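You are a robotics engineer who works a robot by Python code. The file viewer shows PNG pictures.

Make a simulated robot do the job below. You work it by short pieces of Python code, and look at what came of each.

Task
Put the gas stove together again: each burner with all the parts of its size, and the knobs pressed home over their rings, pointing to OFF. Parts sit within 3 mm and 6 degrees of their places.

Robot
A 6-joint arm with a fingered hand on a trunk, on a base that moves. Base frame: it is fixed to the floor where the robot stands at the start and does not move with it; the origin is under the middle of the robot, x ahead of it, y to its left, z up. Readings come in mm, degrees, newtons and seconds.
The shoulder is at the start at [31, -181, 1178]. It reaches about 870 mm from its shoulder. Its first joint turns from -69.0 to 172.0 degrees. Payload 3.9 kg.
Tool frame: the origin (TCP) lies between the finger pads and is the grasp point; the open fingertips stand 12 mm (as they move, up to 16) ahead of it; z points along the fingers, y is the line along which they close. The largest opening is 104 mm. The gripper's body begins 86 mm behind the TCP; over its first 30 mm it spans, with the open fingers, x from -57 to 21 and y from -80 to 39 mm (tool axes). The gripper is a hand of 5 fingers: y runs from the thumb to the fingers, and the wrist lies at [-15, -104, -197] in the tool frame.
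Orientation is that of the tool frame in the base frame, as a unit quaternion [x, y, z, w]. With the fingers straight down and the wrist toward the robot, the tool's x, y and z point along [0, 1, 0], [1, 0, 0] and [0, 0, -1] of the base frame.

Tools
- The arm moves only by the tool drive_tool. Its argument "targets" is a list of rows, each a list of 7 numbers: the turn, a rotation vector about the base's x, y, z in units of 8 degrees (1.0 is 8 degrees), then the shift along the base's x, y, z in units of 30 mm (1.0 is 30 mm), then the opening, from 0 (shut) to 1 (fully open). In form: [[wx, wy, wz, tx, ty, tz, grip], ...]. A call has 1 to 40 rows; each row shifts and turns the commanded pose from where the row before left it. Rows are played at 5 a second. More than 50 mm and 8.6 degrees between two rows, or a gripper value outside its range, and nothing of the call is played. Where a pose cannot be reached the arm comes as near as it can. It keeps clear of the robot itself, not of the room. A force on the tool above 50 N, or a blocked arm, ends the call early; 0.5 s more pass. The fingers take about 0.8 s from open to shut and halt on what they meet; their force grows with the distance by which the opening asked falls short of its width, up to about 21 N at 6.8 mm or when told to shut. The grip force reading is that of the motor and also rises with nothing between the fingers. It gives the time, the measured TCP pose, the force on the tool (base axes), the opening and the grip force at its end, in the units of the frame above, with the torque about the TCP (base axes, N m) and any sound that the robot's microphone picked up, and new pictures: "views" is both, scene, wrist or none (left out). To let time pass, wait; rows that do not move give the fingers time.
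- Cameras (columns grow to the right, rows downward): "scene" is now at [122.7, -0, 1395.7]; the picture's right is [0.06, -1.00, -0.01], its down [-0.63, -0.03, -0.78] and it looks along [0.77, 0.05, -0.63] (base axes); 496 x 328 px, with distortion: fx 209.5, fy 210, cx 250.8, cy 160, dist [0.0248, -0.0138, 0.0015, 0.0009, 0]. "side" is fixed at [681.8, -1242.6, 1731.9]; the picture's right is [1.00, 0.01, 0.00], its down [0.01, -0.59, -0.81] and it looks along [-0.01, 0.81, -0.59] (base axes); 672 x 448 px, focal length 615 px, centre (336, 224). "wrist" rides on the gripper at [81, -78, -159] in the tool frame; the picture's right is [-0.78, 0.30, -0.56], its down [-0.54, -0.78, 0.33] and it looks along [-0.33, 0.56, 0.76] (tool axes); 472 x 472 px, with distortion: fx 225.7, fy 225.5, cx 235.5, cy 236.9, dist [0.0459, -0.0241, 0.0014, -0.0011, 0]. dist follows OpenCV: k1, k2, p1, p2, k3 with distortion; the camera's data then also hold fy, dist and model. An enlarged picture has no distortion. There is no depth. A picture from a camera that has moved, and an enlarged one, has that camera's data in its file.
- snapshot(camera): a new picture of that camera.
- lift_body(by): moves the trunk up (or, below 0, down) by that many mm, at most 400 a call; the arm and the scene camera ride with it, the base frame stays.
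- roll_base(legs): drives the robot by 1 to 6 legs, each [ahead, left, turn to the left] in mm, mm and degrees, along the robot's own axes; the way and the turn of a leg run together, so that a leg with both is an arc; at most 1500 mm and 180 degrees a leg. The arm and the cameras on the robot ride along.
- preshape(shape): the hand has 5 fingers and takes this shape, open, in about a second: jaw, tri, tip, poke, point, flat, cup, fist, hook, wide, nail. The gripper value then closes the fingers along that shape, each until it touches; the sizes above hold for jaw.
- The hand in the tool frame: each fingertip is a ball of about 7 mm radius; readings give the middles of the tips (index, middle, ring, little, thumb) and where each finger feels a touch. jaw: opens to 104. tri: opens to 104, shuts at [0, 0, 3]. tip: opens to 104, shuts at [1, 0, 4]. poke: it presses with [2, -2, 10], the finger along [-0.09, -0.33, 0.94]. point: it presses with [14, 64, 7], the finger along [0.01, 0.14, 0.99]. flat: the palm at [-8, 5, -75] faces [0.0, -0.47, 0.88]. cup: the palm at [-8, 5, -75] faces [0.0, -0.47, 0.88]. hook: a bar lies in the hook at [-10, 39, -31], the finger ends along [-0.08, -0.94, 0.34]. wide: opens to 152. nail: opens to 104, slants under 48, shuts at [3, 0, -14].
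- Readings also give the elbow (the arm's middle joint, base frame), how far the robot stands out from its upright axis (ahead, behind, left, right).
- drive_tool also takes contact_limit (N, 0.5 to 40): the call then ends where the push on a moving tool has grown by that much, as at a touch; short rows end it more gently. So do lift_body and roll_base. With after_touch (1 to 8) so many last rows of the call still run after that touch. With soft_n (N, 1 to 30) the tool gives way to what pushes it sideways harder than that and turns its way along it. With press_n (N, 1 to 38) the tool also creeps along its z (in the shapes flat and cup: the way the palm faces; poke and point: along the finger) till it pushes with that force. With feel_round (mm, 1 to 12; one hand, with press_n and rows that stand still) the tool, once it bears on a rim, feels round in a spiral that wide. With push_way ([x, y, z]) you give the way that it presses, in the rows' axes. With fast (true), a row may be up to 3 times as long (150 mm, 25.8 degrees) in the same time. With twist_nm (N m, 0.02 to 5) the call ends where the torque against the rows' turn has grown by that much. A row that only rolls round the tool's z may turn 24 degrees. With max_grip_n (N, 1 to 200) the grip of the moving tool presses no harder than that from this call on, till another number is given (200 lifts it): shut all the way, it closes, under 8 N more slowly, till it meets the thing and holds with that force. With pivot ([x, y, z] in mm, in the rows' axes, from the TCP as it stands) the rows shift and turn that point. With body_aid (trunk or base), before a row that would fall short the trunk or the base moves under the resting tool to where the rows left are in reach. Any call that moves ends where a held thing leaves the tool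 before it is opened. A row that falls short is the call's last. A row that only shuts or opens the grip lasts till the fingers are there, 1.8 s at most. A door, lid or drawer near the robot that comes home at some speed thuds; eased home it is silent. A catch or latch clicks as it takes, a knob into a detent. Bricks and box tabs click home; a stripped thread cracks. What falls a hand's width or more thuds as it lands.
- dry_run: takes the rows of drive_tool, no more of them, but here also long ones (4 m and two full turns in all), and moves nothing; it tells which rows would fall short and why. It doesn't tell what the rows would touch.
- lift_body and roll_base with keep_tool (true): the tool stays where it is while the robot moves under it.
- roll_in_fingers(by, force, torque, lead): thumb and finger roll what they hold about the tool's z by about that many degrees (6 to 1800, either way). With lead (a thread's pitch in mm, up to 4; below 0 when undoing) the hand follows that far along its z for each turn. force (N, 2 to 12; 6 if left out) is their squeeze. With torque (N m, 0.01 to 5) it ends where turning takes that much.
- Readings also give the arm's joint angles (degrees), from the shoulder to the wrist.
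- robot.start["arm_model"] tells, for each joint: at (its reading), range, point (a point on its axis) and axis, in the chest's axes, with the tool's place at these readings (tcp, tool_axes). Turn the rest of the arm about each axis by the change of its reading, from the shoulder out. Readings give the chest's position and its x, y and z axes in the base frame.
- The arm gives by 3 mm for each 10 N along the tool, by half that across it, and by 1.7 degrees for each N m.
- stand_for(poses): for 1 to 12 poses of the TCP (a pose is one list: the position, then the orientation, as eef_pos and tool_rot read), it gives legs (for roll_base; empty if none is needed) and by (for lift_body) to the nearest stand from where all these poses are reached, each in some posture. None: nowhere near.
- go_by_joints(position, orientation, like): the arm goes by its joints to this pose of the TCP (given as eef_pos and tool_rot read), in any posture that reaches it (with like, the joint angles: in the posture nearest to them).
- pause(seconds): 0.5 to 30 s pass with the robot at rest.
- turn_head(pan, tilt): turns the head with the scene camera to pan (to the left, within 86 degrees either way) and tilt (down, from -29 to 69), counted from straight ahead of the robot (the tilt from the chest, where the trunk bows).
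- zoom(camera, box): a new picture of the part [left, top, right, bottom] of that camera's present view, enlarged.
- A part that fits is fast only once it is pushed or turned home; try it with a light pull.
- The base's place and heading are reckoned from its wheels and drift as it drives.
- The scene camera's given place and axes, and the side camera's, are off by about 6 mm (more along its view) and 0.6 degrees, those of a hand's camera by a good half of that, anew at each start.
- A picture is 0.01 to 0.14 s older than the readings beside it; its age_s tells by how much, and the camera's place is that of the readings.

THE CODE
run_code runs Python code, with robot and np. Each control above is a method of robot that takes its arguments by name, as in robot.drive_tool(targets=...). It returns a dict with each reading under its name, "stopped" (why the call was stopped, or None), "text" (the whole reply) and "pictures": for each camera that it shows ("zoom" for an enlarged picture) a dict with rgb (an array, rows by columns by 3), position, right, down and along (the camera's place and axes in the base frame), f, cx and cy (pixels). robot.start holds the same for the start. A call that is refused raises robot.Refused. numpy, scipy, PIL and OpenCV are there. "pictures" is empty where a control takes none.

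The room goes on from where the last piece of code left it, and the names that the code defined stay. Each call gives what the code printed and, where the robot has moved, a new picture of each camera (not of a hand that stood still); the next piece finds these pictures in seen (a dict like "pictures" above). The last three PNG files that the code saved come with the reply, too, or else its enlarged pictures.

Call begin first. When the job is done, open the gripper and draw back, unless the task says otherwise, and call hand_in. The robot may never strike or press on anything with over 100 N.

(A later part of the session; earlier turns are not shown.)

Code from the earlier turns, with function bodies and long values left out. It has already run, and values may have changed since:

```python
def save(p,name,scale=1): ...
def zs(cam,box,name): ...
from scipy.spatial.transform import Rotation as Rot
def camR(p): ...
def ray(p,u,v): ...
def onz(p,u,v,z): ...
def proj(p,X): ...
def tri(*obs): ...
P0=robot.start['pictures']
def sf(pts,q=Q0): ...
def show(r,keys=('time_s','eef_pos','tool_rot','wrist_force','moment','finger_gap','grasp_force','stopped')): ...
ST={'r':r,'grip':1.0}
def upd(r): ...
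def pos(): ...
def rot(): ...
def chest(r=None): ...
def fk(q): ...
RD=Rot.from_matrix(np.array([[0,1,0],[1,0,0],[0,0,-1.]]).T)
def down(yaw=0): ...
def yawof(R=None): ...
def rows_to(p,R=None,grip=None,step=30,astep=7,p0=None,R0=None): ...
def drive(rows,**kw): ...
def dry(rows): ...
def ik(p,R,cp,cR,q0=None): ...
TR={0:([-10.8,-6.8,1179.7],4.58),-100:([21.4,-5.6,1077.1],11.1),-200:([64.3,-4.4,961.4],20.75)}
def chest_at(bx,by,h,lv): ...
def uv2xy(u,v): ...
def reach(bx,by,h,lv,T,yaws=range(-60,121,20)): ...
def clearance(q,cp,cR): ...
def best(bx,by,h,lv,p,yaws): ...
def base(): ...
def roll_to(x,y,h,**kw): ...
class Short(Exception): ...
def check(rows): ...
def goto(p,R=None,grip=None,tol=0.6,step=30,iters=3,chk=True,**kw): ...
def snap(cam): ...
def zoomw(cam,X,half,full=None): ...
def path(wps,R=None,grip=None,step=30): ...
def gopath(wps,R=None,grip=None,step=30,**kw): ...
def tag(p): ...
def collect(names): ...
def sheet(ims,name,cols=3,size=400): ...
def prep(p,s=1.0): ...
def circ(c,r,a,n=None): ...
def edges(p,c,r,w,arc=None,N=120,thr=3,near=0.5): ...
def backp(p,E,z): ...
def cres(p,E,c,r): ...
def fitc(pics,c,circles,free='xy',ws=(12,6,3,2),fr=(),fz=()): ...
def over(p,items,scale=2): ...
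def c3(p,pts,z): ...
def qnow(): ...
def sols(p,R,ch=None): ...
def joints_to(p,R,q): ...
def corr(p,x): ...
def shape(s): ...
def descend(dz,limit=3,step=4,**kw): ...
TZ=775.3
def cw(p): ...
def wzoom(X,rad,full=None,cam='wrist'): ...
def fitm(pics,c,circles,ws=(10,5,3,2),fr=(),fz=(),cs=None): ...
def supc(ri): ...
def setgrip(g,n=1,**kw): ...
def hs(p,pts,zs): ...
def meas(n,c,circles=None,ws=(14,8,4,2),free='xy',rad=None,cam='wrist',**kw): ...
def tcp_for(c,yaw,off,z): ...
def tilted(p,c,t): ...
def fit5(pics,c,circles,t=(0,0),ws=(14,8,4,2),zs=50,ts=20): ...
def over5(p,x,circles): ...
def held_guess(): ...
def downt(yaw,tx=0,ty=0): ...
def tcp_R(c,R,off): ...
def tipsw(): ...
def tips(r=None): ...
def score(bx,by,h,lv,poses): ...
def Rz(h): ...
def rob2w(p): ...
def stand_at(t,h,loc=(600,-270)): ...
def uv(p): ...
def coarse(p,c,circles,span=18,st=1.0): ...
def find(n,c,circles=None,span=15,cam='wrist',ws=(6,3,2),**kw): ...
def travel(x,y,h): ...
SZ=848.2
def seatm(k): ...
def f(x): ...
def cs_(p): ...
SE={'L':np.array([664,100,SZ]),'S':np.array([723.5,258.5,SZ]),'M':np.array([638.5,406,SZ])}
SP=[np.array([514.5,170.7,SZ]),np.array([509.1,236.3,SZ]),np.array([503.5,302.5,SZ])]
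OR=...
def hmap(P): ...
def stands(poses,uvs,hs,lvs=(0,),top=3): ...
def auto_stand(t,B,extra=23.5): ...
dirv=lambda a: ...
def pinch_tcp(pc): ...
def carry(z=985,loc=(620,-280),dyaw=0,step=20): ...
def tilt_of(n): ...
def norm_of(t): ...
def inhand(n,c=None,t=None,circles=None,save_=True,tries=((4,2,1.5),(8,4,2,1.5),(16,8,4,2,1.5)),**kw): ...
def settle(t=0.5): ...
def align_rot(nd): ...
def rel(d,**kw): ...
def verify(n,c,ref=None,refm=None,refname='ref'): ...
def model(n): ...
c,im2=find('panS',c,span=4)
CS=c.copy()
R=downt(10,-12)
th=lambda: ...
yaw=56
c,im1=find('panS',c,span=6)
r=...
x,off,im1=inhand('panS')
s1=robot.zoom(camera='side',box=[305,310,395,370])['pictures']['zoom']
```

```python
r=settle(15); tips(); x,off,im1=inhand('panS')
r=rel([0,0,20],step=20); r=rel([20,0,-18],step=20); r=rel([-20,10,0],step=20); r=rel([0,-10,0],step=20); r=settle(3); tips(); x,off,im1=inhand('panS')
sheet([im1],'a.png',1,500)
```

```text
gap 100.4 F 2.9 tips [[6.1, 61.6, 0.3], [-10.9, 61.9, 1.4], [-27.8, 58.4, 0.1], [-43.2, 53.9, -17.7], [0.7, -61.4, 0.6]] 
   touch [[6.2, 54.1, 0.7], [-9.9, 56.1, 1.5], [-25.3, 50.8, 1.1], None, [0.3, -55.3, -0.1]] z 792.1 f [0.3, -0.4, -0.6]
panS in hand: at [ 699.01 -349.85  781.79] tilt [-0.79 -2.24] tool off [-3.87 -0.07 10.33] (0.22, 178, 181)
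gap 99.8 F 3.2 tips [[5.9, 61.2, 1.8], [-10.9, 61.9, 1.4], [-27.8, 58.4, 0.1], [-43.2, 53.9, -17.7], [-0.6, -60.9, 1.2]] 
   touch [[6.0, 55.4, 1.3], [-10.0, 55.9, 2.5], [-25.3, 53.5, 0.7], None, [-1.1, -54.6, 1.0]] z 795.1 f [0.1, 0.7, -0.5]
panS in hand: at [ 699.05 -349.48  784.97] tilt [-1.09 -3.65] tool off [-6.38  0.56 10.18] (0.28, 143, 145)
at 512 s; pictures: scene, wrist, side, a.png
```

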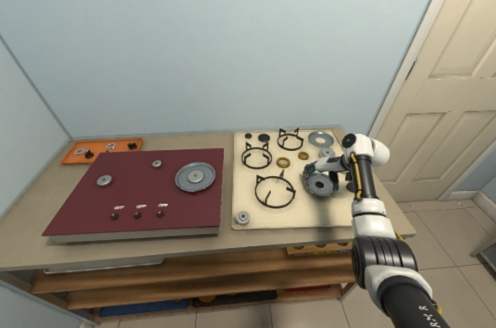

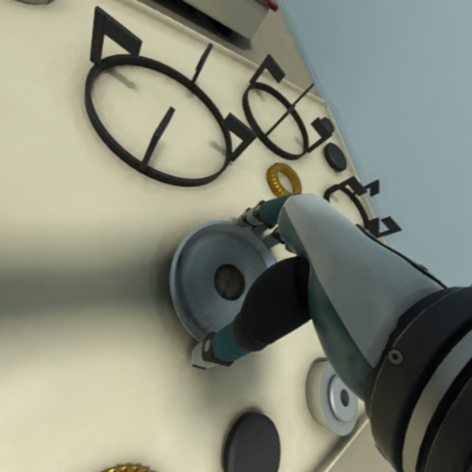

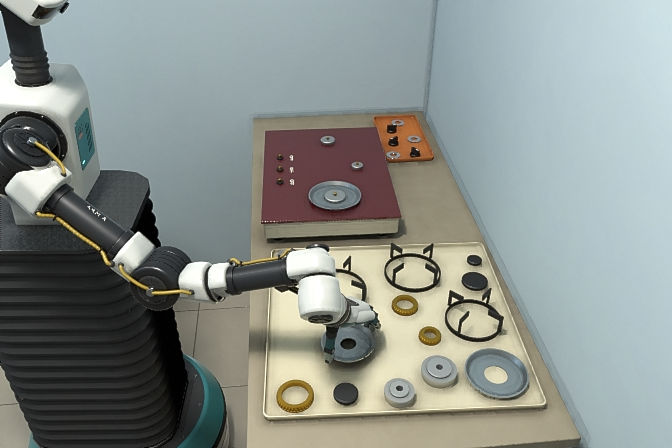

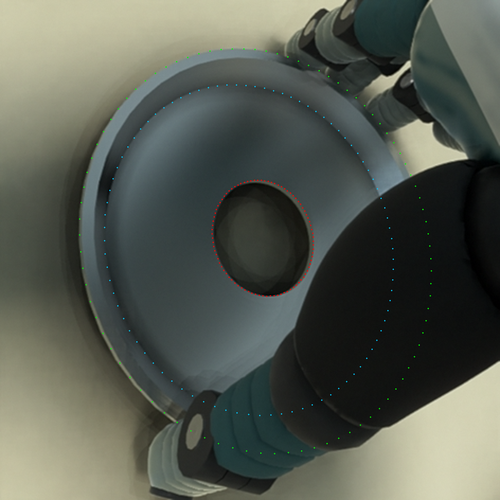

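```python
def sweep_clear(z,loc,R_rel,stand_to):
    b0=base(); out=[]
    for s in np.linspace(0,1,6):
        for b in ([b0[0]+(stand_to[0]-b0[0])*s,b0[1]+(stand_to[1]-b0[1])*s,b0[2]],[stand_to[0],stand_to[1],b0[2]+(stand_to[2]-b0[2])*s]):
            cp,cR=chest(); Rd=Rz(b[2]-b0[2]).as_matrix(); cp2=Rd@(cp-[b0[0],b0[1],0])+[b[0],b[1],0]
            p=Rz(b[2]).apply([loc[0],loc[1],0])+[b[0],b[1],z]
            e,q,el,m=ik(p,down(b[2]+R_rel),cp2,Rd@cR,[25,28,95,35,-80,-10]); out.append(clearance(q,cp2,Rd@cR))
    return round(min(out))
stS=auto_stand(SE['S'],(70,-80),22); print(stS, sweep_clear(905,(640,-290),20,stS))
def travel(x,y,h,zmin=895):
    u,v=uv([x,y]); assert u<152 and -420<v<140,(u,v); assert pos()[2]>zmin
    r=roll_to(x,y,h); print('base',base())
    if r['stopped']: raise Short(r['stopped'])
    return r
r=descend(14,1.5,2); show(r); r=setgrip(.80,3); settle()
c,im1=find('panS',[699,-349.5,TZ],span=6); yaw=yawof()
p=tcp_for(c,yaw,(-4,0),pos()[2]); r=rel(p-pos()); r=descend(6,1.5,1.5); show(r); print(tipsw()[:,2]-TZ)
r=rel([0,0,1.6])
r=drive([[0,0,0,0,0,0,g] for g in (.76,.73,.70,.66,.62,.62,.62,.62)],max_grip_n=3); r=settle(.5); tips(); print(r['mean force'],tipsw()[:,2]-TZ)
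x,off,im1=inhand('panS',c,zs=1,ts=1)
```

```text
(78.234, -71.976, 49.119467655447394) 47
{'time_s': 513.7, 'eef_pos': [695.7, -348.0, 786.3], 'tool_rot': [0.297, 0.955, -0.001, 0.004], 'wrist_force': [-0.6, -0.3, 0.8], 'moment': [-0.01, 0.04, -0.01], 'finger_gap': 99.8, 'grasp_force': 2.6, 'stopped': "stopped in row 7: the force on the tool changed by as much as was asked; the commanded pose now lies on the row's line, as far along as the tool got"}
panS at [ 698.96 -350.4   775.3 ] moved [-0.04 -0.9 ] (0.37, 176, 192) 
{'time_s': 517.4, 'eef_pos': [697.7, -347.7, 780.3], 'tool_rot': [0.295, 0.955, 0.001, 0.003], 'wrist_force': [0.3, -0.3, 0.3], 'moment': [0.07, -0.01, -0.03], 'finger_gap': 122.1, 'grasp_force': 0.1, 'stopped': "stopped in row 4: the force on the tool changed by as much as was asked; the commanded pose now lies on the row's line, as far along as the tool got"}
[ 7.72  6.41 10.49 30.47  8.65]
gap 113.3 F 2.9 tips [[6.0, 61.6, 1.2], [-10.6, 62.7, 0.5], [-27.2, 56.9, -0.7], [-42.5, 55.9, -18.7], [0.4, -61.8, 0.6]] 
   touch [[5.8, 54.4, -1.7], [-7.3, 66.0, 9.6], None, None, [-0.4, -55.8, -2.2]] z 783.8 f [0.1, -0.2, 1.8]
[0.29, 0.05, 2.12] [ 7.5   8.29  9.55 27.62  7.67]
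panS in hand: at [ 698.85 -351.76  775.02] tilt [-0.01 -0.18] tool off [-3.46 -1.7   8.79] (0.24, 182, 182)
at 521 s; pictures: scene, wrist, side, 869_zoom.png, 876_zoom.png
```

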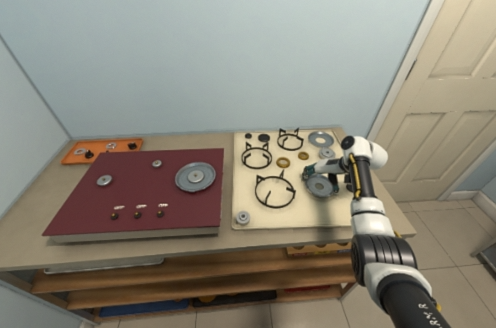

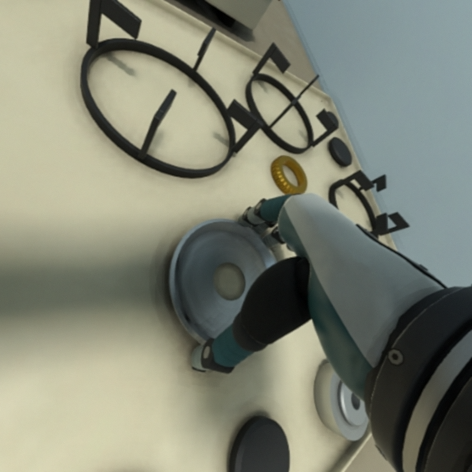

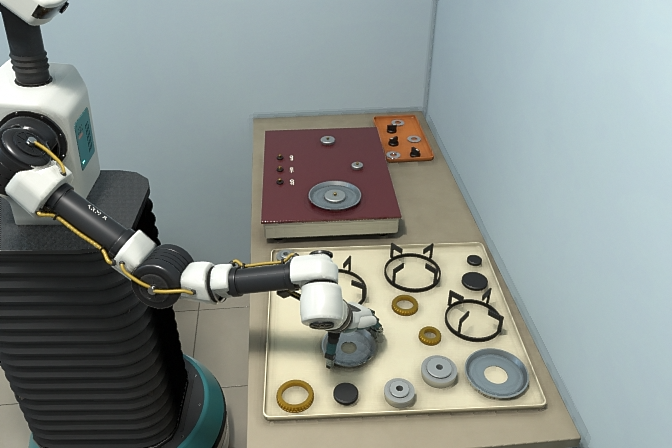

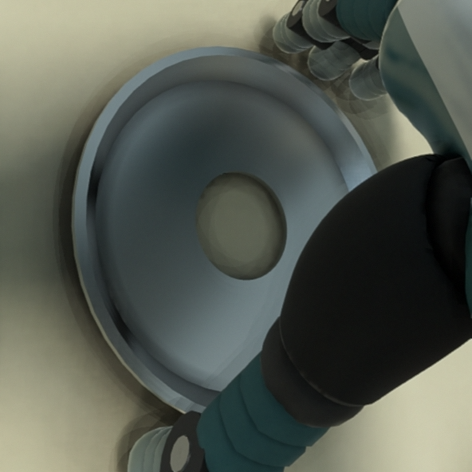

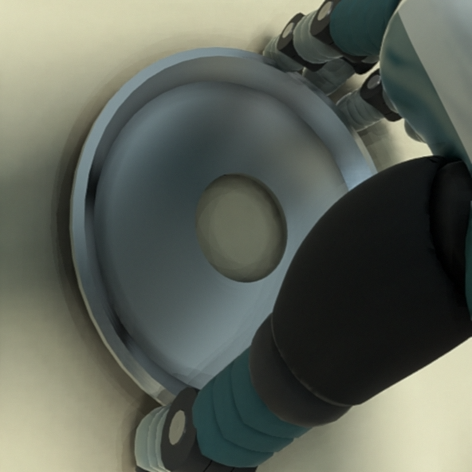

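```python
def thumb_depth(r=None):
    r=r or ST['r']; t=r.get('touch')
    return None if not t or t[4] is None else round(r['fingertips'][4][2]-t[4][2],1)
def nt(): return sum(t is not None for t in (ST['r'].get('touch') or []))
def rot0(): return Rz(yawof())*RD
r=rel([0,0,1.5]); r=settle(1); tips()
r=rel([0,0,7],step=2); r=settle(.5); tips(); print(thumb_depth(),r['mean force'])
assert nt()>=3 and thumb_depth()>0.8
r=gopath([(pos()+[0,0,60],rot()),(rob2w([640,-290,905]),down(base()[2]+22))],iters=0,step=18); tips()
assert nt()>=3 and thumb_depth()>-0.5
travel(*stS); tips()
sS,im1=find('seatS',SE['S'],seatm('S'),span=10)
x,off,im2=inhand('panS',zs=1.5)
sheet([im1,im2],'a.png',2,600)
```

```text
gap 113.3 F 3.1 tips [[6.0, 61.6, 1.2], [-10.8, 62.3, 1.6], [-27.2, 56.9, -0.7], [-42.5, 55.9, -18.7], [0.4, -61.8, 0.6]] 
   touch [[6.3, 53.7, -1.5], None, None, None, [-0.6, -56.2, -1.3]] z 783.2 f [-0.4, -0.1, -0.9]
gap 113.3 F 3.2 tips [[6.0, 61.6, 1.2], [-10.8, 62.3, 1.6], [-27.2, 56.9, -0.7], [-42.5, 55.9, -18.7], [0.4, -61.8, 0.6]] 
   touch [[6.0, 54.0, -1.8], None, None, None, [-0.5, -56.4, -2.4]] z 791.3 f [0.5, 1.6, -1.0]
3.0 [-0.21, 0.34, -0.98]
Traceback (most recent call last):
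  File "code67", line 9, in <module>
    assert nt()>=3 and thumb_depth()>0.8
           ^^^^^^^^^^^^^^^^^^^^^^^^^^^^^
AssertionError
at 524 s; pictures: scene, wrist, side
```

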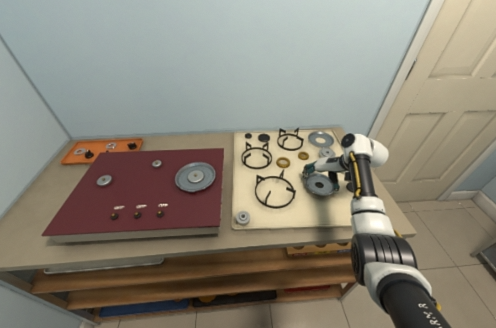

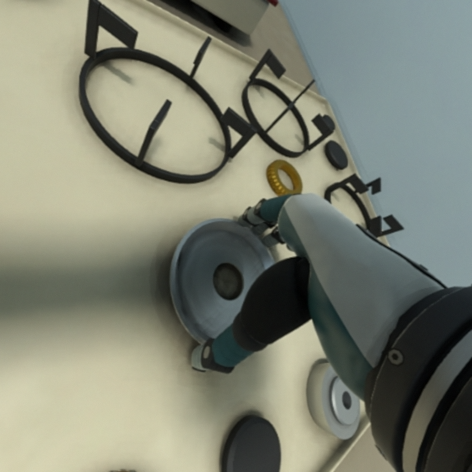

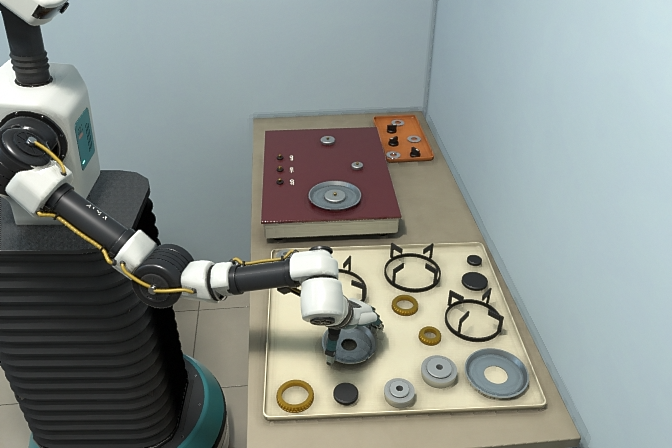

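```python
r=setgrip(.60,4,max_grip_n=4.5); r=settle(1); tips(); print(thumb_depth())
x,off,im2=inhand('panS',zs=1.5)
r=settle(3); tips(); print(thumb_depth())
```

```text
gap 109.1 F 4.8 tips [[6.4, 58.8, 2.5], [-11.0, 60.4, 2.1], [-26.8, 54.7, 0.2], [-43.7, 54.0, -17.8], [1.1, -58.6, 1.4]] 
   touch [[6.1, 57.6, 7.8], [-9.9, 57.6, 7.8], None, None, [0.4, -51.0, 0.5]] z 791.9 f [-0.2, -0.7, 2.8]
0.9
panS in hand: at [ 699.38 -346.7   782.98] tilt [-0.01  1.18] tool off [0.51 0.96 8.93] (0.24, 107, 107)
gap 109.1 F 4.6 tips [[6.4, 58.8, 2.5], [-11.0, 60.4, 2.1], [-26.8, 54.7, 0.2], [-43.7, 54.0, -17.8], [1.1, -58.6, 1.4]] 
   touch [[6.2, 58.2, 8.2], [-9.6, 58.4, 8.0], None, None, [-0.6, -52.1, 0.6]] z 791.9 f [-0.6, 0.0, 2.1]
0.8
at 530 s; pictures: scene, wrist, side, 886_zoom.png
```

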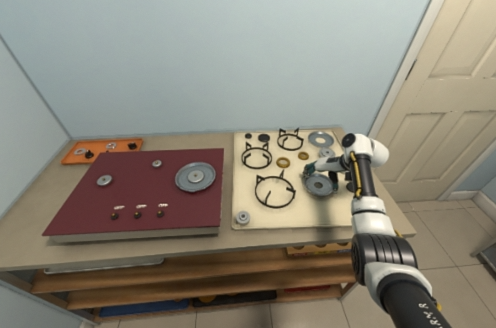

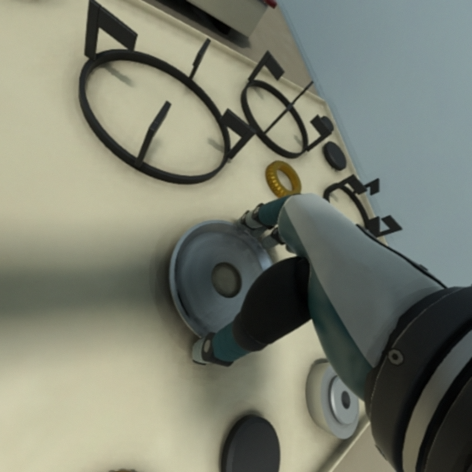

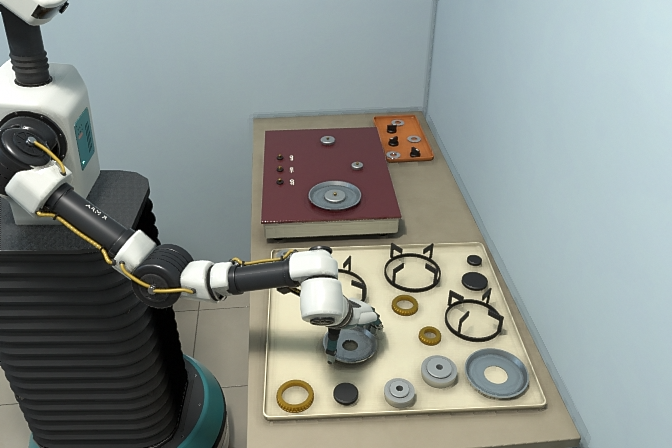

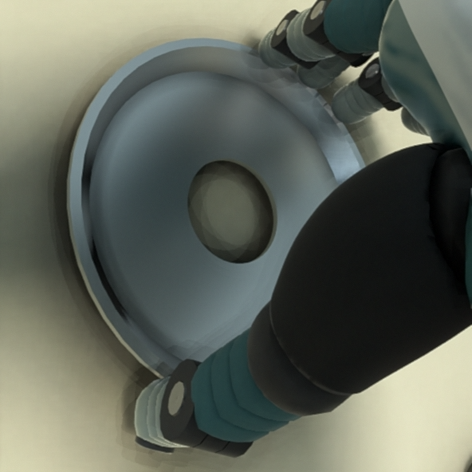

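```python
def regrip_wide(n,c,gopen,gs,zt,off=(-6,0),F=3,tries=3):
    for t in range(tries):
        c,im=find(n,c,span=7); R=down(yawof())
        r=goto(tcp_for(c,yawof(),off,zt),R,iters=2,chk=False)
        r=drive([[0,0,0,0,0,0,g] for g in gs],max_grip_n=F); r=settle(1); tips(); print(r['mean force'],tipsw()[:,2]-TZ,thumb_depth())
        good=[t_ is not None and t_[2]<r['fingertips'][i][2]+1 for i,t_ in enumerate(r.get('touch') or [None]*5)]
        if sum(good[:3])>=2 and good[4]: return c,True
        r=setgrip(gopen,3); settle()
    return c,False
r=rel([0,0,-3]); r=setgrip(.80,3,max_grip_n=3); r=settle(); r=rel([0,0,6]); settle()
c,ok=regrip_wide('panS',[699,-349,TZ],.80,(.77,.75,.73,.70,.66,.62,.62,.62),783.3); print(ok)
x,off,im1=inhand('panS',c,zs=1,ts=1)
```

```text
panS at [ 701.77 -345.63  775.3 ] moved [2.77 3.37] (0.26, 179, 199) 
gap 100.3 F 3.3 tips [[5.7, 61.7, 1.5], [-11.0, 61.0, 2.5], [-27.8, 59.5, -0.7], [-42.5, 55.3, -18.3], [0.2, -60.7, 1.2]] 
   touch [[4.8, 55.4, -1.2], [-10.9, 57.0, 1.4], [-26.0, 54.2, 0.1], None, [-1.4, -54.4, -1.0]] z 783.3 f [-0.2, 0.4, 1.8]
[-0.01, 0.38, 0.66] [ 6.53  5.56  8.79 26.41  6.76] 2.2
True
panS in hand: at [ 703.7  -344.81  775.05] tilt [-0.04 -0.16] tool off [-6.65  0.15  8.26] (0.26, 168, 168)
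at 541 s; pictures: scene, wrist, side, 895_zoom.png, 902_zoom.png
```

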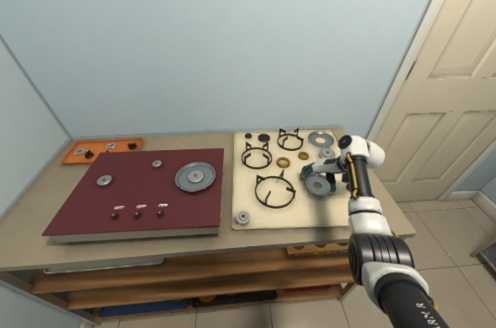

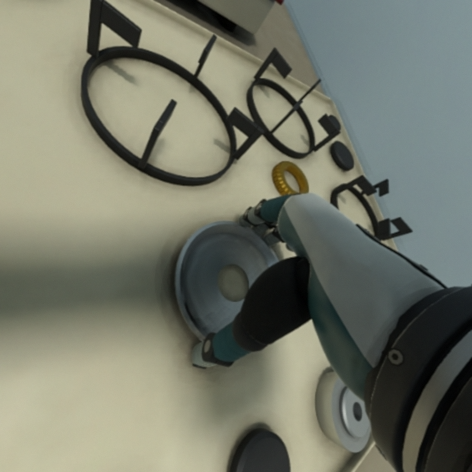

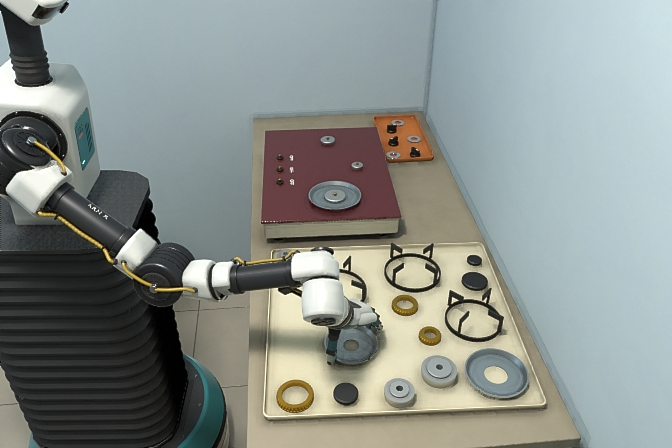

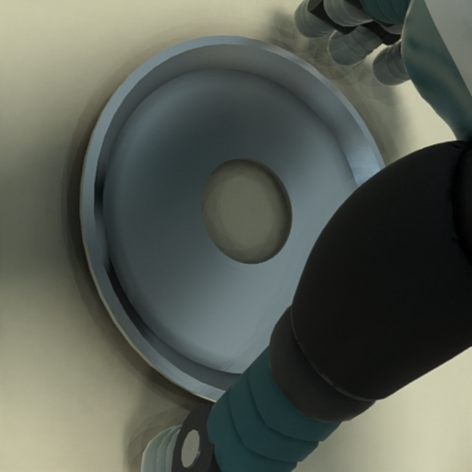

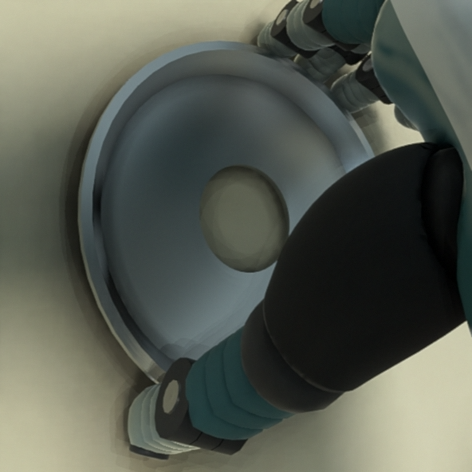

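```python
r=rel([0,0,8],step=2); r=settle(.5); tips(); print(thumb_depth(),r['mean force'])
assert nt()>=3 and thumb_depth()>0.5
r=gopath([(pos()+[0,0,60],rot()),(rob2w([640,-290,903]),down(base()[2]+22))],iters=0,step=16); tips()
assert nt()>=3 and thumb_depth()>-1
travel(*stS); tips()
sS,im1=find('seatS',SE['S'],seatm('S'),span=10)
x,off,im2=inhand('panS',zs=1.5)
sheet([im1,im2],'a.png',2,600)
```

```text
gap 100.2 F 2.6 tips [[5.7, 61.7, 1.5], [-11.0, 61.0, 2.5], [-27.8, 59.5, -0.7], [-42.5, 55.3, -18.3], [-0.5, -60.2, 0.7]] 
   touch [[4.9, 54.5, -1.4], [-9.2, 56.5, 1.1], [-26.4, 53.7, -0.6], None, [-0.9, -54.3, -1.4]] z 790.3 f [0.1, 0.3, -0.6]
2.1 [0.05, 0.08, -0.71]
gap 101.0 F 3.1 tips [[5.3, 60.5, 1.2], [-10.1, 62.2, 2.3], [-27.2, 59.6, 0.4], [-42.5, 55.3, -18.3], [1.1, -60.0, 0.8]] 
   touch [[5.2, 55.0, -2.4], [-10.3, 57.3, 0.9], None, None, [-0.1, -54.2, 0.5]] z 901.3 f [-0.3, -0.1, 0.0]
base [ 77.4 -73.8  47.8]
gap 104.9 F 2.7 tips [[6.1, 58.9, 2.5], [-11.0, 60.2, 3.4], [-28.1, 59.9, 0.7], [-43.2, 53.4, -16.3], [0.2, -61.3, 1.6]] 
   touch [[4.6, 53.7, 2.1], [-10.4, 54.7, 3.0], None, None, [-1.0, -55.2, 2.1]] z 901.4 f [0.5, 0.3, -0.5]
seatS at [727.33 259.33 848.2 ] moved [3.83 0.83] (0.72, 14, 18) 
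panS in hand: at [732.3  205.27 892.26] tilt [-3.18 -3.71] tool off [-6.44 -0.7   9.12] (0.31, 130, 142)
at 548 s; pictures: scene, wrist, side, a.png
```

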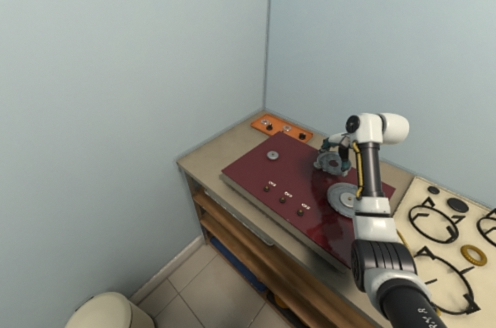

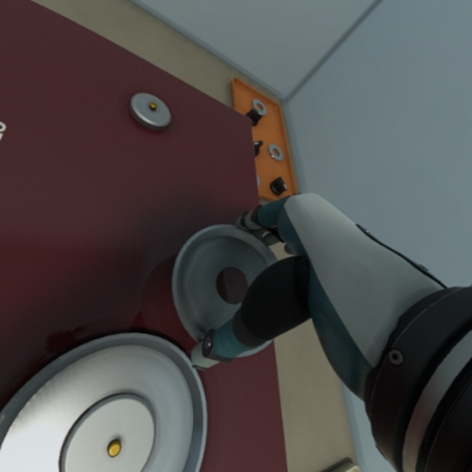

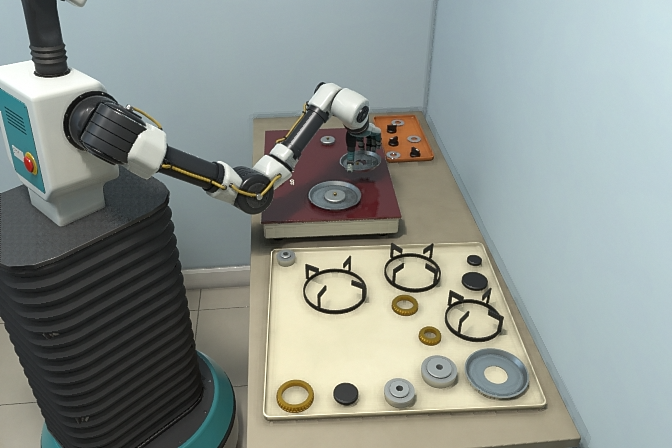

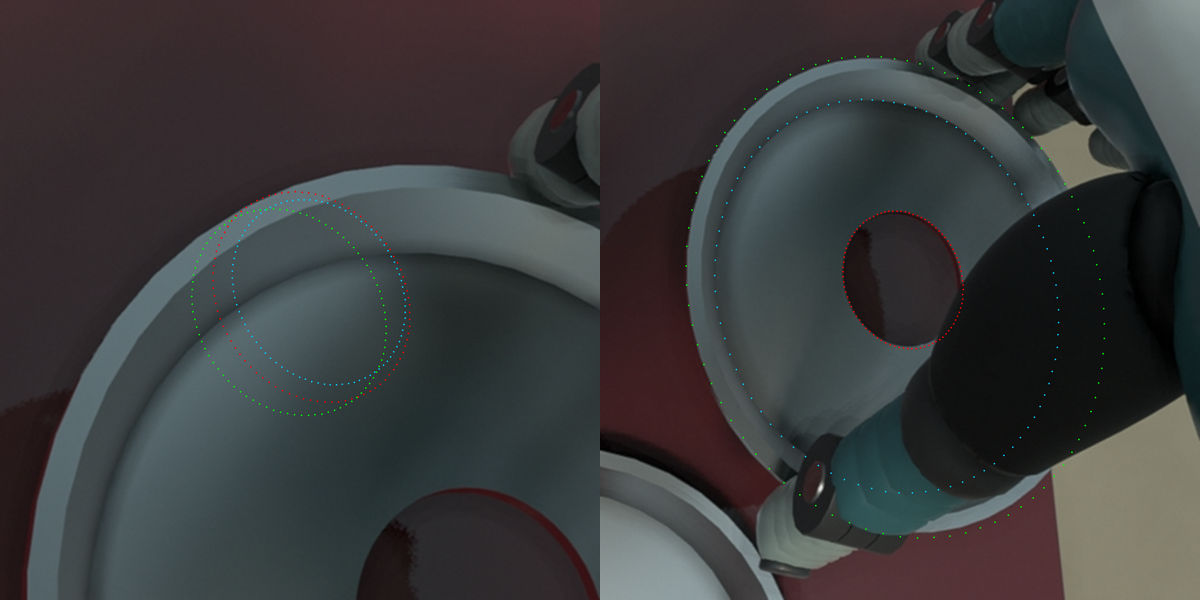

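```python
sM,im1=find('seatM',SE['M'],seatm('M'),span=10)
sS=SE['S']+(sM-SE['M']); 
r=gopath([pos()+[sS[0]-x[0],sS[1]-x[1],-15],pos()+[sS[0]-x[0],sS[1]-x[1],SZ+19-x[2]]],iters=0,step=14); tips()
x,off,im2=inhand('panS',zs=1.5)
zz=wzoom(sS+[0,0,10],24)
s1=robot.zoom(camera='side',box=[320,135,400,188])['pictures']['zoom']
sheet([im1,im2,over(zz,[(sS,seatm('S')+[[4,15]])]),s1],'a.png',2,600)
```

```text
seatM at [642.77 404.81 848.2 ] moved [ 4.27 -1.19] (0.47, 128, 161) 
STOPPED: stopped in row 1: the held thing left the tool; the commanded pose is now the measured one
gap 95.7 F 2.6 tips [[5.6, 53.6, 3.6], [-11.0, 54.8, 4.7], [-26.6, 55.2, -0.3], [-42.4, 53.5, -17.9], [1.1, -49.9, 3.4]] 
   touch None z 875.8 f [-0.4, -0.5, 0.7]
panS in hand: at [723.28 256.92 866.4 ] tilt [-0.1  2.4] tool off [-3.39 -4.07  9.39] (0.37, 78, 79)
at 550 s; pictures: scene, wrist, side, a.png
```

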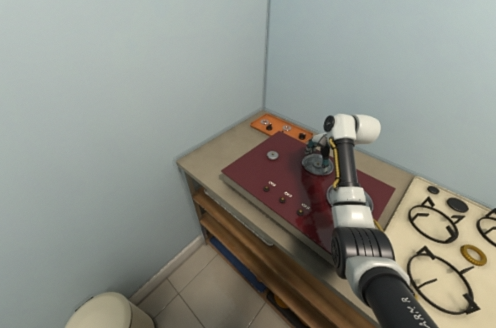

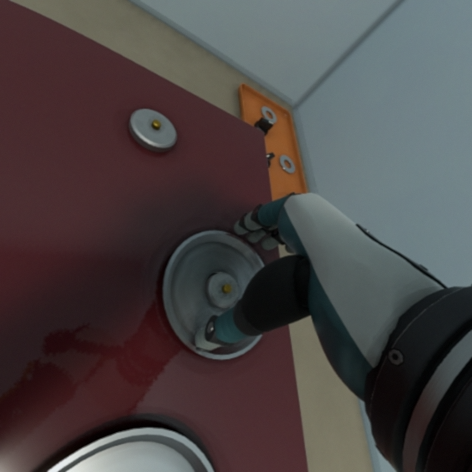

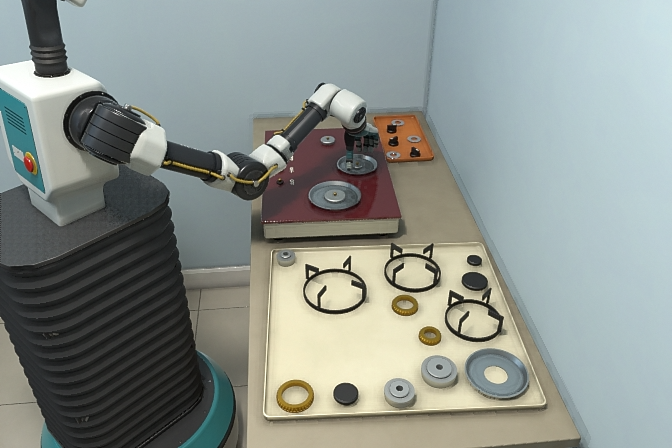

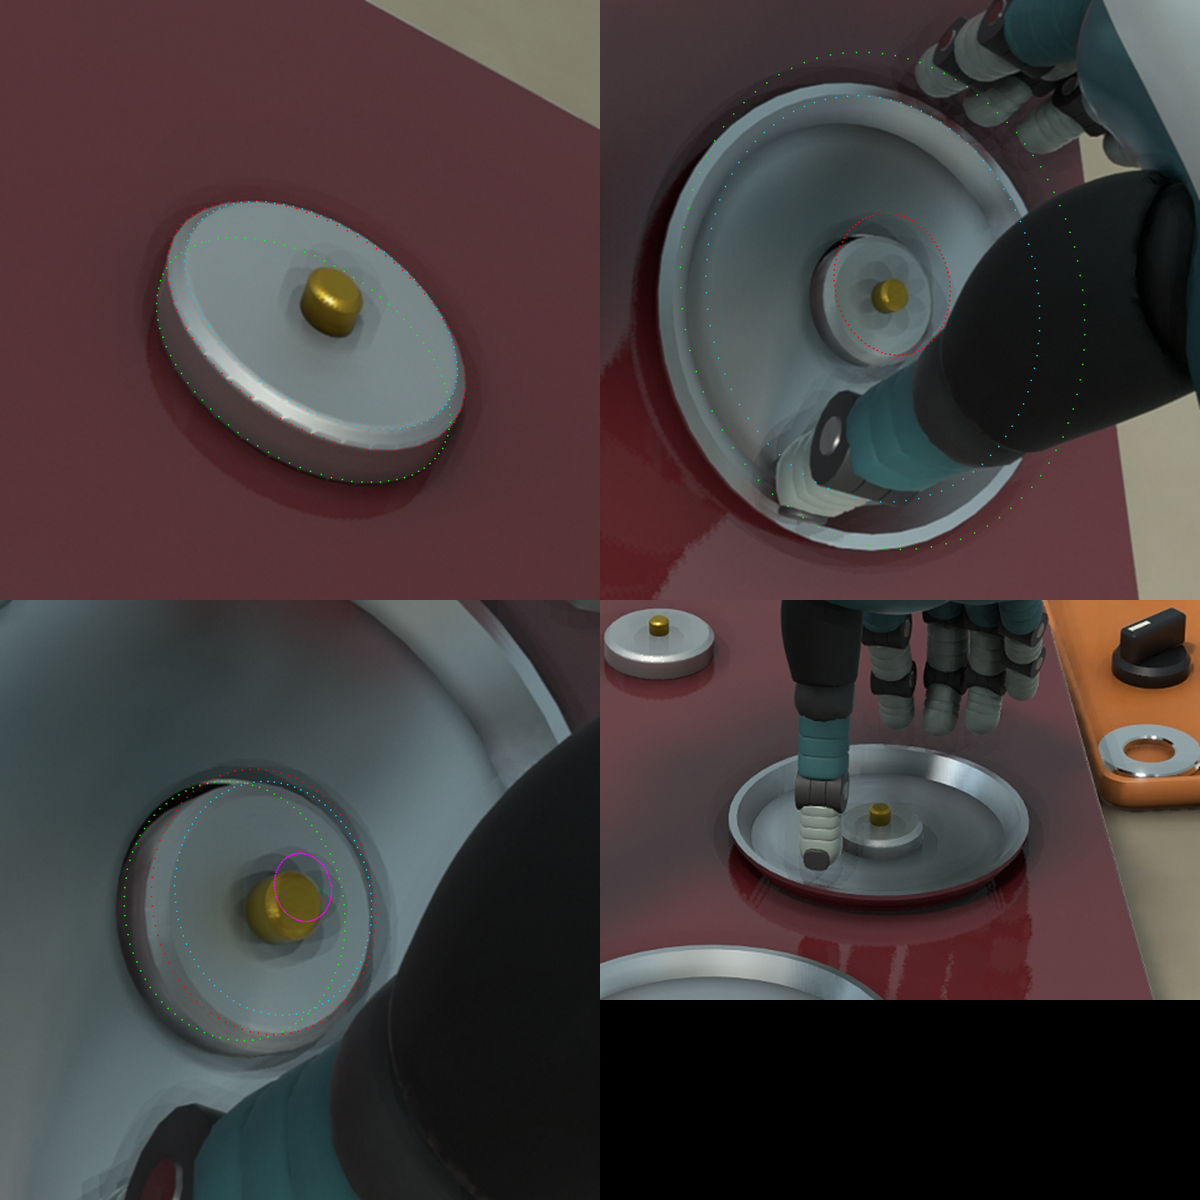

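```python
r=rel([0,0,35],step=12); shape('tri'); setgrip(.9,2,max_grip_n=200)
r=goto(sS+[10,-10,75],down(55)); settle()
ims=verify('panS',sS,sS,[[14,9],[16,7,(-80,80)]])
def ph(): 
    return sheet
r=goto([560,215,925],down(60)); settle()
sp=[wzoom(s+[0,0,8],22) for s in SP]
sheet([ims[0]]+sp,'a.png',2,620); print(ST['r']['elbow'])
```

```text
panS in hand: at [726.07 254.91 848.91] tilt [ 0.1 -0.5] tool off [13.72  0.7  73.67] (0.25, 242, 242)
   height over nominal 0.7
ref at [726.74 254.29 848.2 ] moved [-1.03 -3.02] (0.46, 139, 144) 
panS at [726.44 254.96 848.2 ] moved [-1.33 -2.35] (0.59, 178, 225) 
   OFFSET [-0.31  0.67]
[325.2, 10.5, 911.4]
at 561 s; pictures: scene, wrist, side, a.png
```

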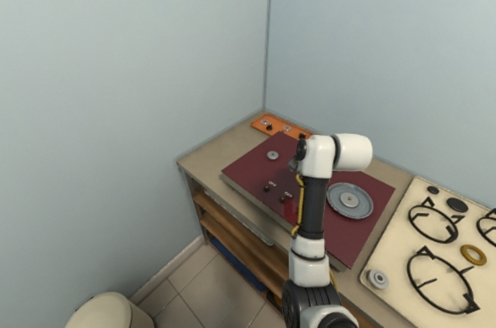

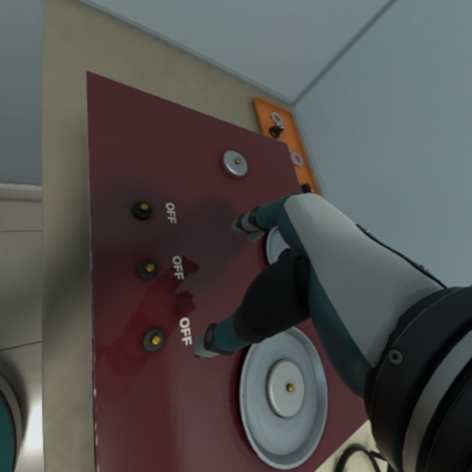

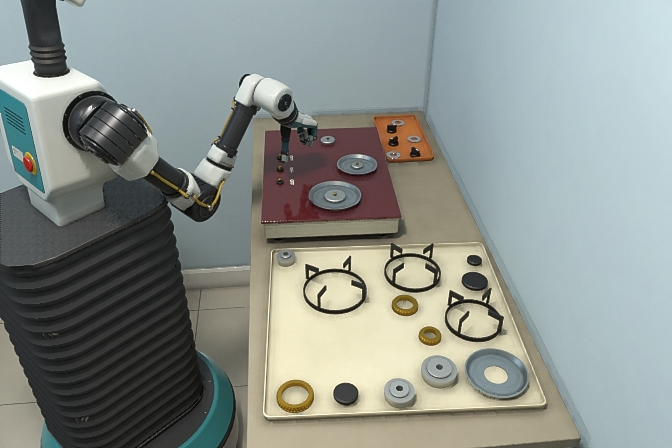

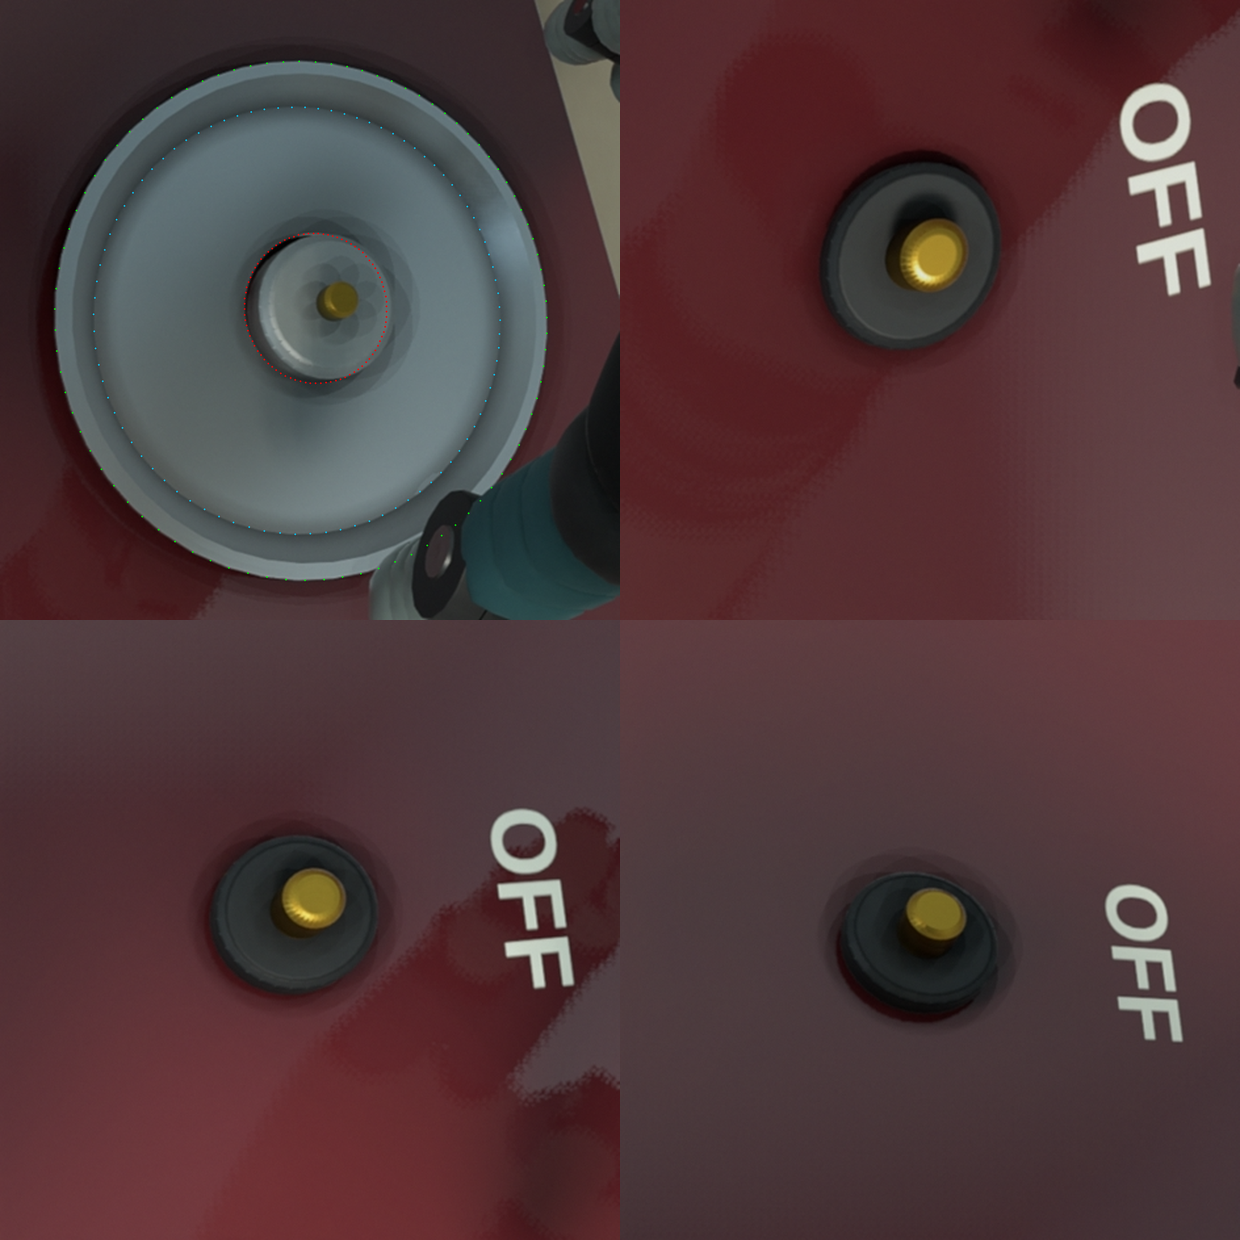

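```python
k=472/620
p=sp[2]; o=np.array([620,620])
print('bottom',c3(p,(np.array([[838,945],[860,998],[915,1022],[965,1008]])-o)*k,SZ))
for h in (2,3,4,5): print(h,c3(p,(np.array([[843,930],[905,872],[998,945],[925,1008]])-o)*k,SZ+h))
for h in (12,14,16,18): print(h,onz(p,(935-620)*k,(910-620)*k,SZ+h),c3(p,(np.array([[906,912],[934,888],[966,915],[938,938]])-o)*k,SZ+h)[1])
p=sp[1]; o=np.array([0,620])
for h in (3,4): print(h,c3(p,(np.array([[212,920],[295,836],[377,910],[295,994]])-o)*k,SZ+h))
for h in (12,14,16,18): print(h,onz(p,314*k,(897-620)*k,SZ+h))
p=sp[0]; o=np.array([620,0])
for h in (3,4): print(h,c3(p,(np.array([[822,275],[915,162],[1000,240],[900,349]])-o)*k,SZ+h))
for h in (12,14,16,18): print(h,onz(p,(937-620)*k,255*k,SZ+h))
for p,a,b in [(sp[0],(1155-620,84),(1190-620,292)),(sp[1],(522,809-620),(553,987-620)),(sp[2],(1136-620,885-620),(1163-620,1041-620))]:
    A=onz(p,a[0]*k,a[1]*k,SZ);B=onz(p,b[0]*k,b[1]*k,SZ); print('OFF mid',(A+B)/2,'dir',np.degrees(np.arctan2(*(A-B)[[1,0]]))-90)
```

```text
bottom (array([504.83, 303.21, 848.2 ]), 9.570250736888465)
2 (array([505.74, 305.38, 850.2 ]), 10.295010235281069)
3 (array([505.5 , 304.87, 851.2 ]), 10.251057705236986)
4 (array([505.26, 304.36, 852.2 ]), 10.20710517518209)
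5 (array([505.02, 303.85, 853.2 ]), 10.163152645129124)
12 [504.97 304.92 860.2 ] 3.786768780357865
14 [504.48 303.86 862.2 ] 3.752993056537628
16 [503.99 302.79 864.2 ] 3.719217332768074
18 [503.5  301.73 866.2 ] 3.6854416089163484
3 (array([510.27, 239.05, 851.2 ]), 10.191179247670743)
4 (array([510.01, 238.82, 852.2 ]), 10.14748345303924)
12 [510.04 239.09 860.2 ]
14 [509.51 238.61 862.2 ]
16 [508.97 238.14 864.2 ]
18 [508.44 237.66 866.2 ]
3 (array([515.21, 173.62, 851.2 ]), 10.04796855563659)
4 (array([514.93, 173.68, 852.2 ]), 10.00488679250664)
12 [515.28 173.5  860.2 ]
14 [514.7  173.61 862.2 ]
16 [514.12 173.72 864.2 ]
18 [513.54 173.83 866.2 ]
OFF mid [548.7  176.01 848.2 ] dir 6.760690523229087
OFF mid [543.51 241.96 848.2 ] dir 6.950389004331626
OFF mid [538.68 307.83 848.2 ] dir 6.7236836105036275
at 561 s; pictures: none, as the robot has not moved
```

```python
ps=cs_(P0['side'])
for u_,v_ in [(253,118),(247,440)]: print(uv(onz(ps,u_,v_,771)))
SP=[np.array([514.9,173.6,SZ]),np.array([509.9,238.8,SZ]),np.array([505.0,303.9,SZ])]
_l=np.array([0,-100,-200.]); _v=np.array([TR[k][0]+[TR[k][1]] for k in (0,-100,-200)]); _c=np.polyfit(_l,_v,2)
def chest_at(bx,by,h,lv):
    a=_c[0]*lv*lv+_c[1]*lv+_c[2]; R_=Rot.from_euler('z',h,degrees=True).as_matrix()
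    return np.array([bx,by,0])+R_@a[:3], R_@Rot.from_euler('y',a[3],degrees=True).as_matrix()
r=carry(z=960,loc=(640,-290),dyaw=-10,step=30)
b=uv2xy(146,120); travel(b[0],b[1],70)
r=goto([850,540,900],down(50)); settle(); print(r['elbow'],r['joint angles'])
f=snap('wrist'); OZ={k:wzoom(np.array(OR[k],float)*[1,1,0]+[0,0,785],32,full=f) for k in OR}
sheet([OZ[k] for k in OR if OZ[k] is not None],'a.png',3,472)
```

```text
[445.19 679.85]
[ 447.69 -622.86]
base [129.5 133.8  70.1]
[554.8, 259.0, 1014.1] [54.6, 31.8, 0.0, 58.8, 19.4, -74.6, 2.8]
at 572 s; pictures: scene, wrist, side, a.png
```

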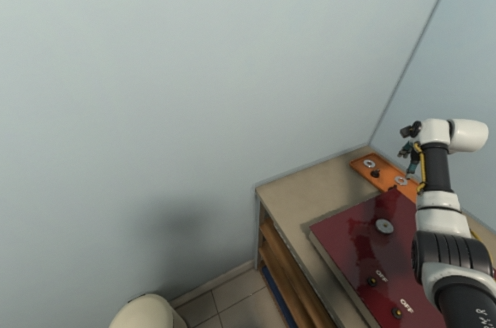

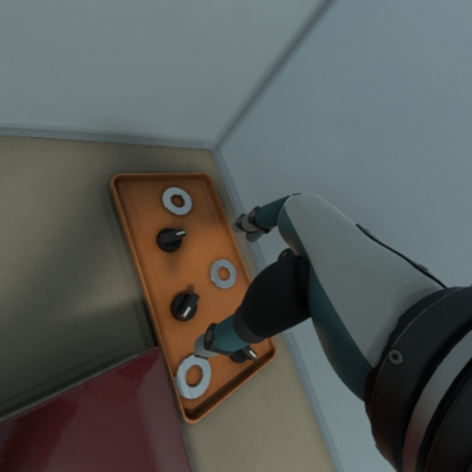

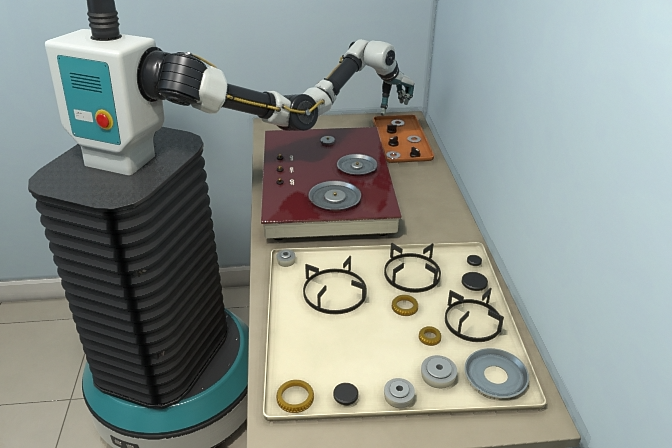

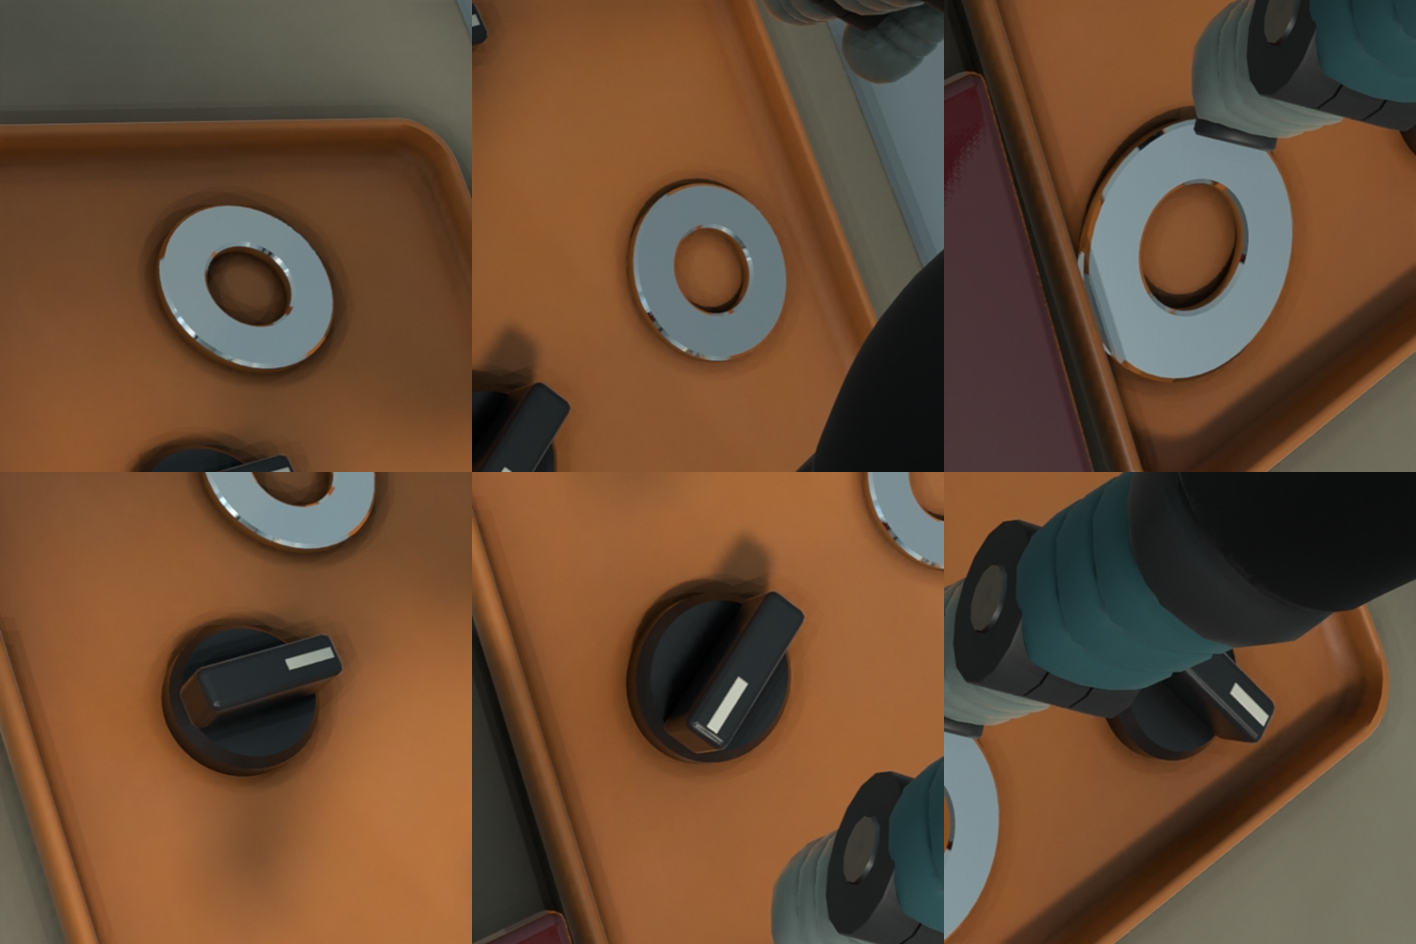

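```python
pts={'ring1':([(160,268),(228,206),(333,305),(262,367)],[(207,272),(240,246),(291,298),(260,325)],(0,0)),
'ring2':([(634,265),(700,183),(786,275),(718,360)],[(674,268),(707,226),(750,272),(718,313)],(472,0))}
for k,(a,b,o) in pts.items():
    print(k,c3(OZ[k],np.array(a)-o,778),c3(OZ[k],np.array(b)-o,778))
r=goto([880,500,880],down(85)); settle(); print(r['elbow'],r['joint angles'])
f=snap('wrist'); OZ2={k:wzoom(np.array(OR[k],float)*[1,1,0]+[0,0,785],32,full=f) for k in OR}
sheet([OZ2[k] for k in OR if OZ2[k] is not None],'a.png',3,472)
```

```text
ring1 (array([878.76, 672.36, 778.  ]), 21.785590009006903) (array([878.78, 672.43, 778.  ]), 10.667472170927361)
ring2 (array([922.94, 553.51, 778.  ]), 22.00296800648219) (array([922.97, 553.64, 778.  ]), 10.927478457189178)
[592.1, 274.5, 1126.4] [77.6, 38.0, 0.0, 16.8, 40.0, -70.3, -55.6]
at 576 s; pictures: scene, wrist, side, a.png
```

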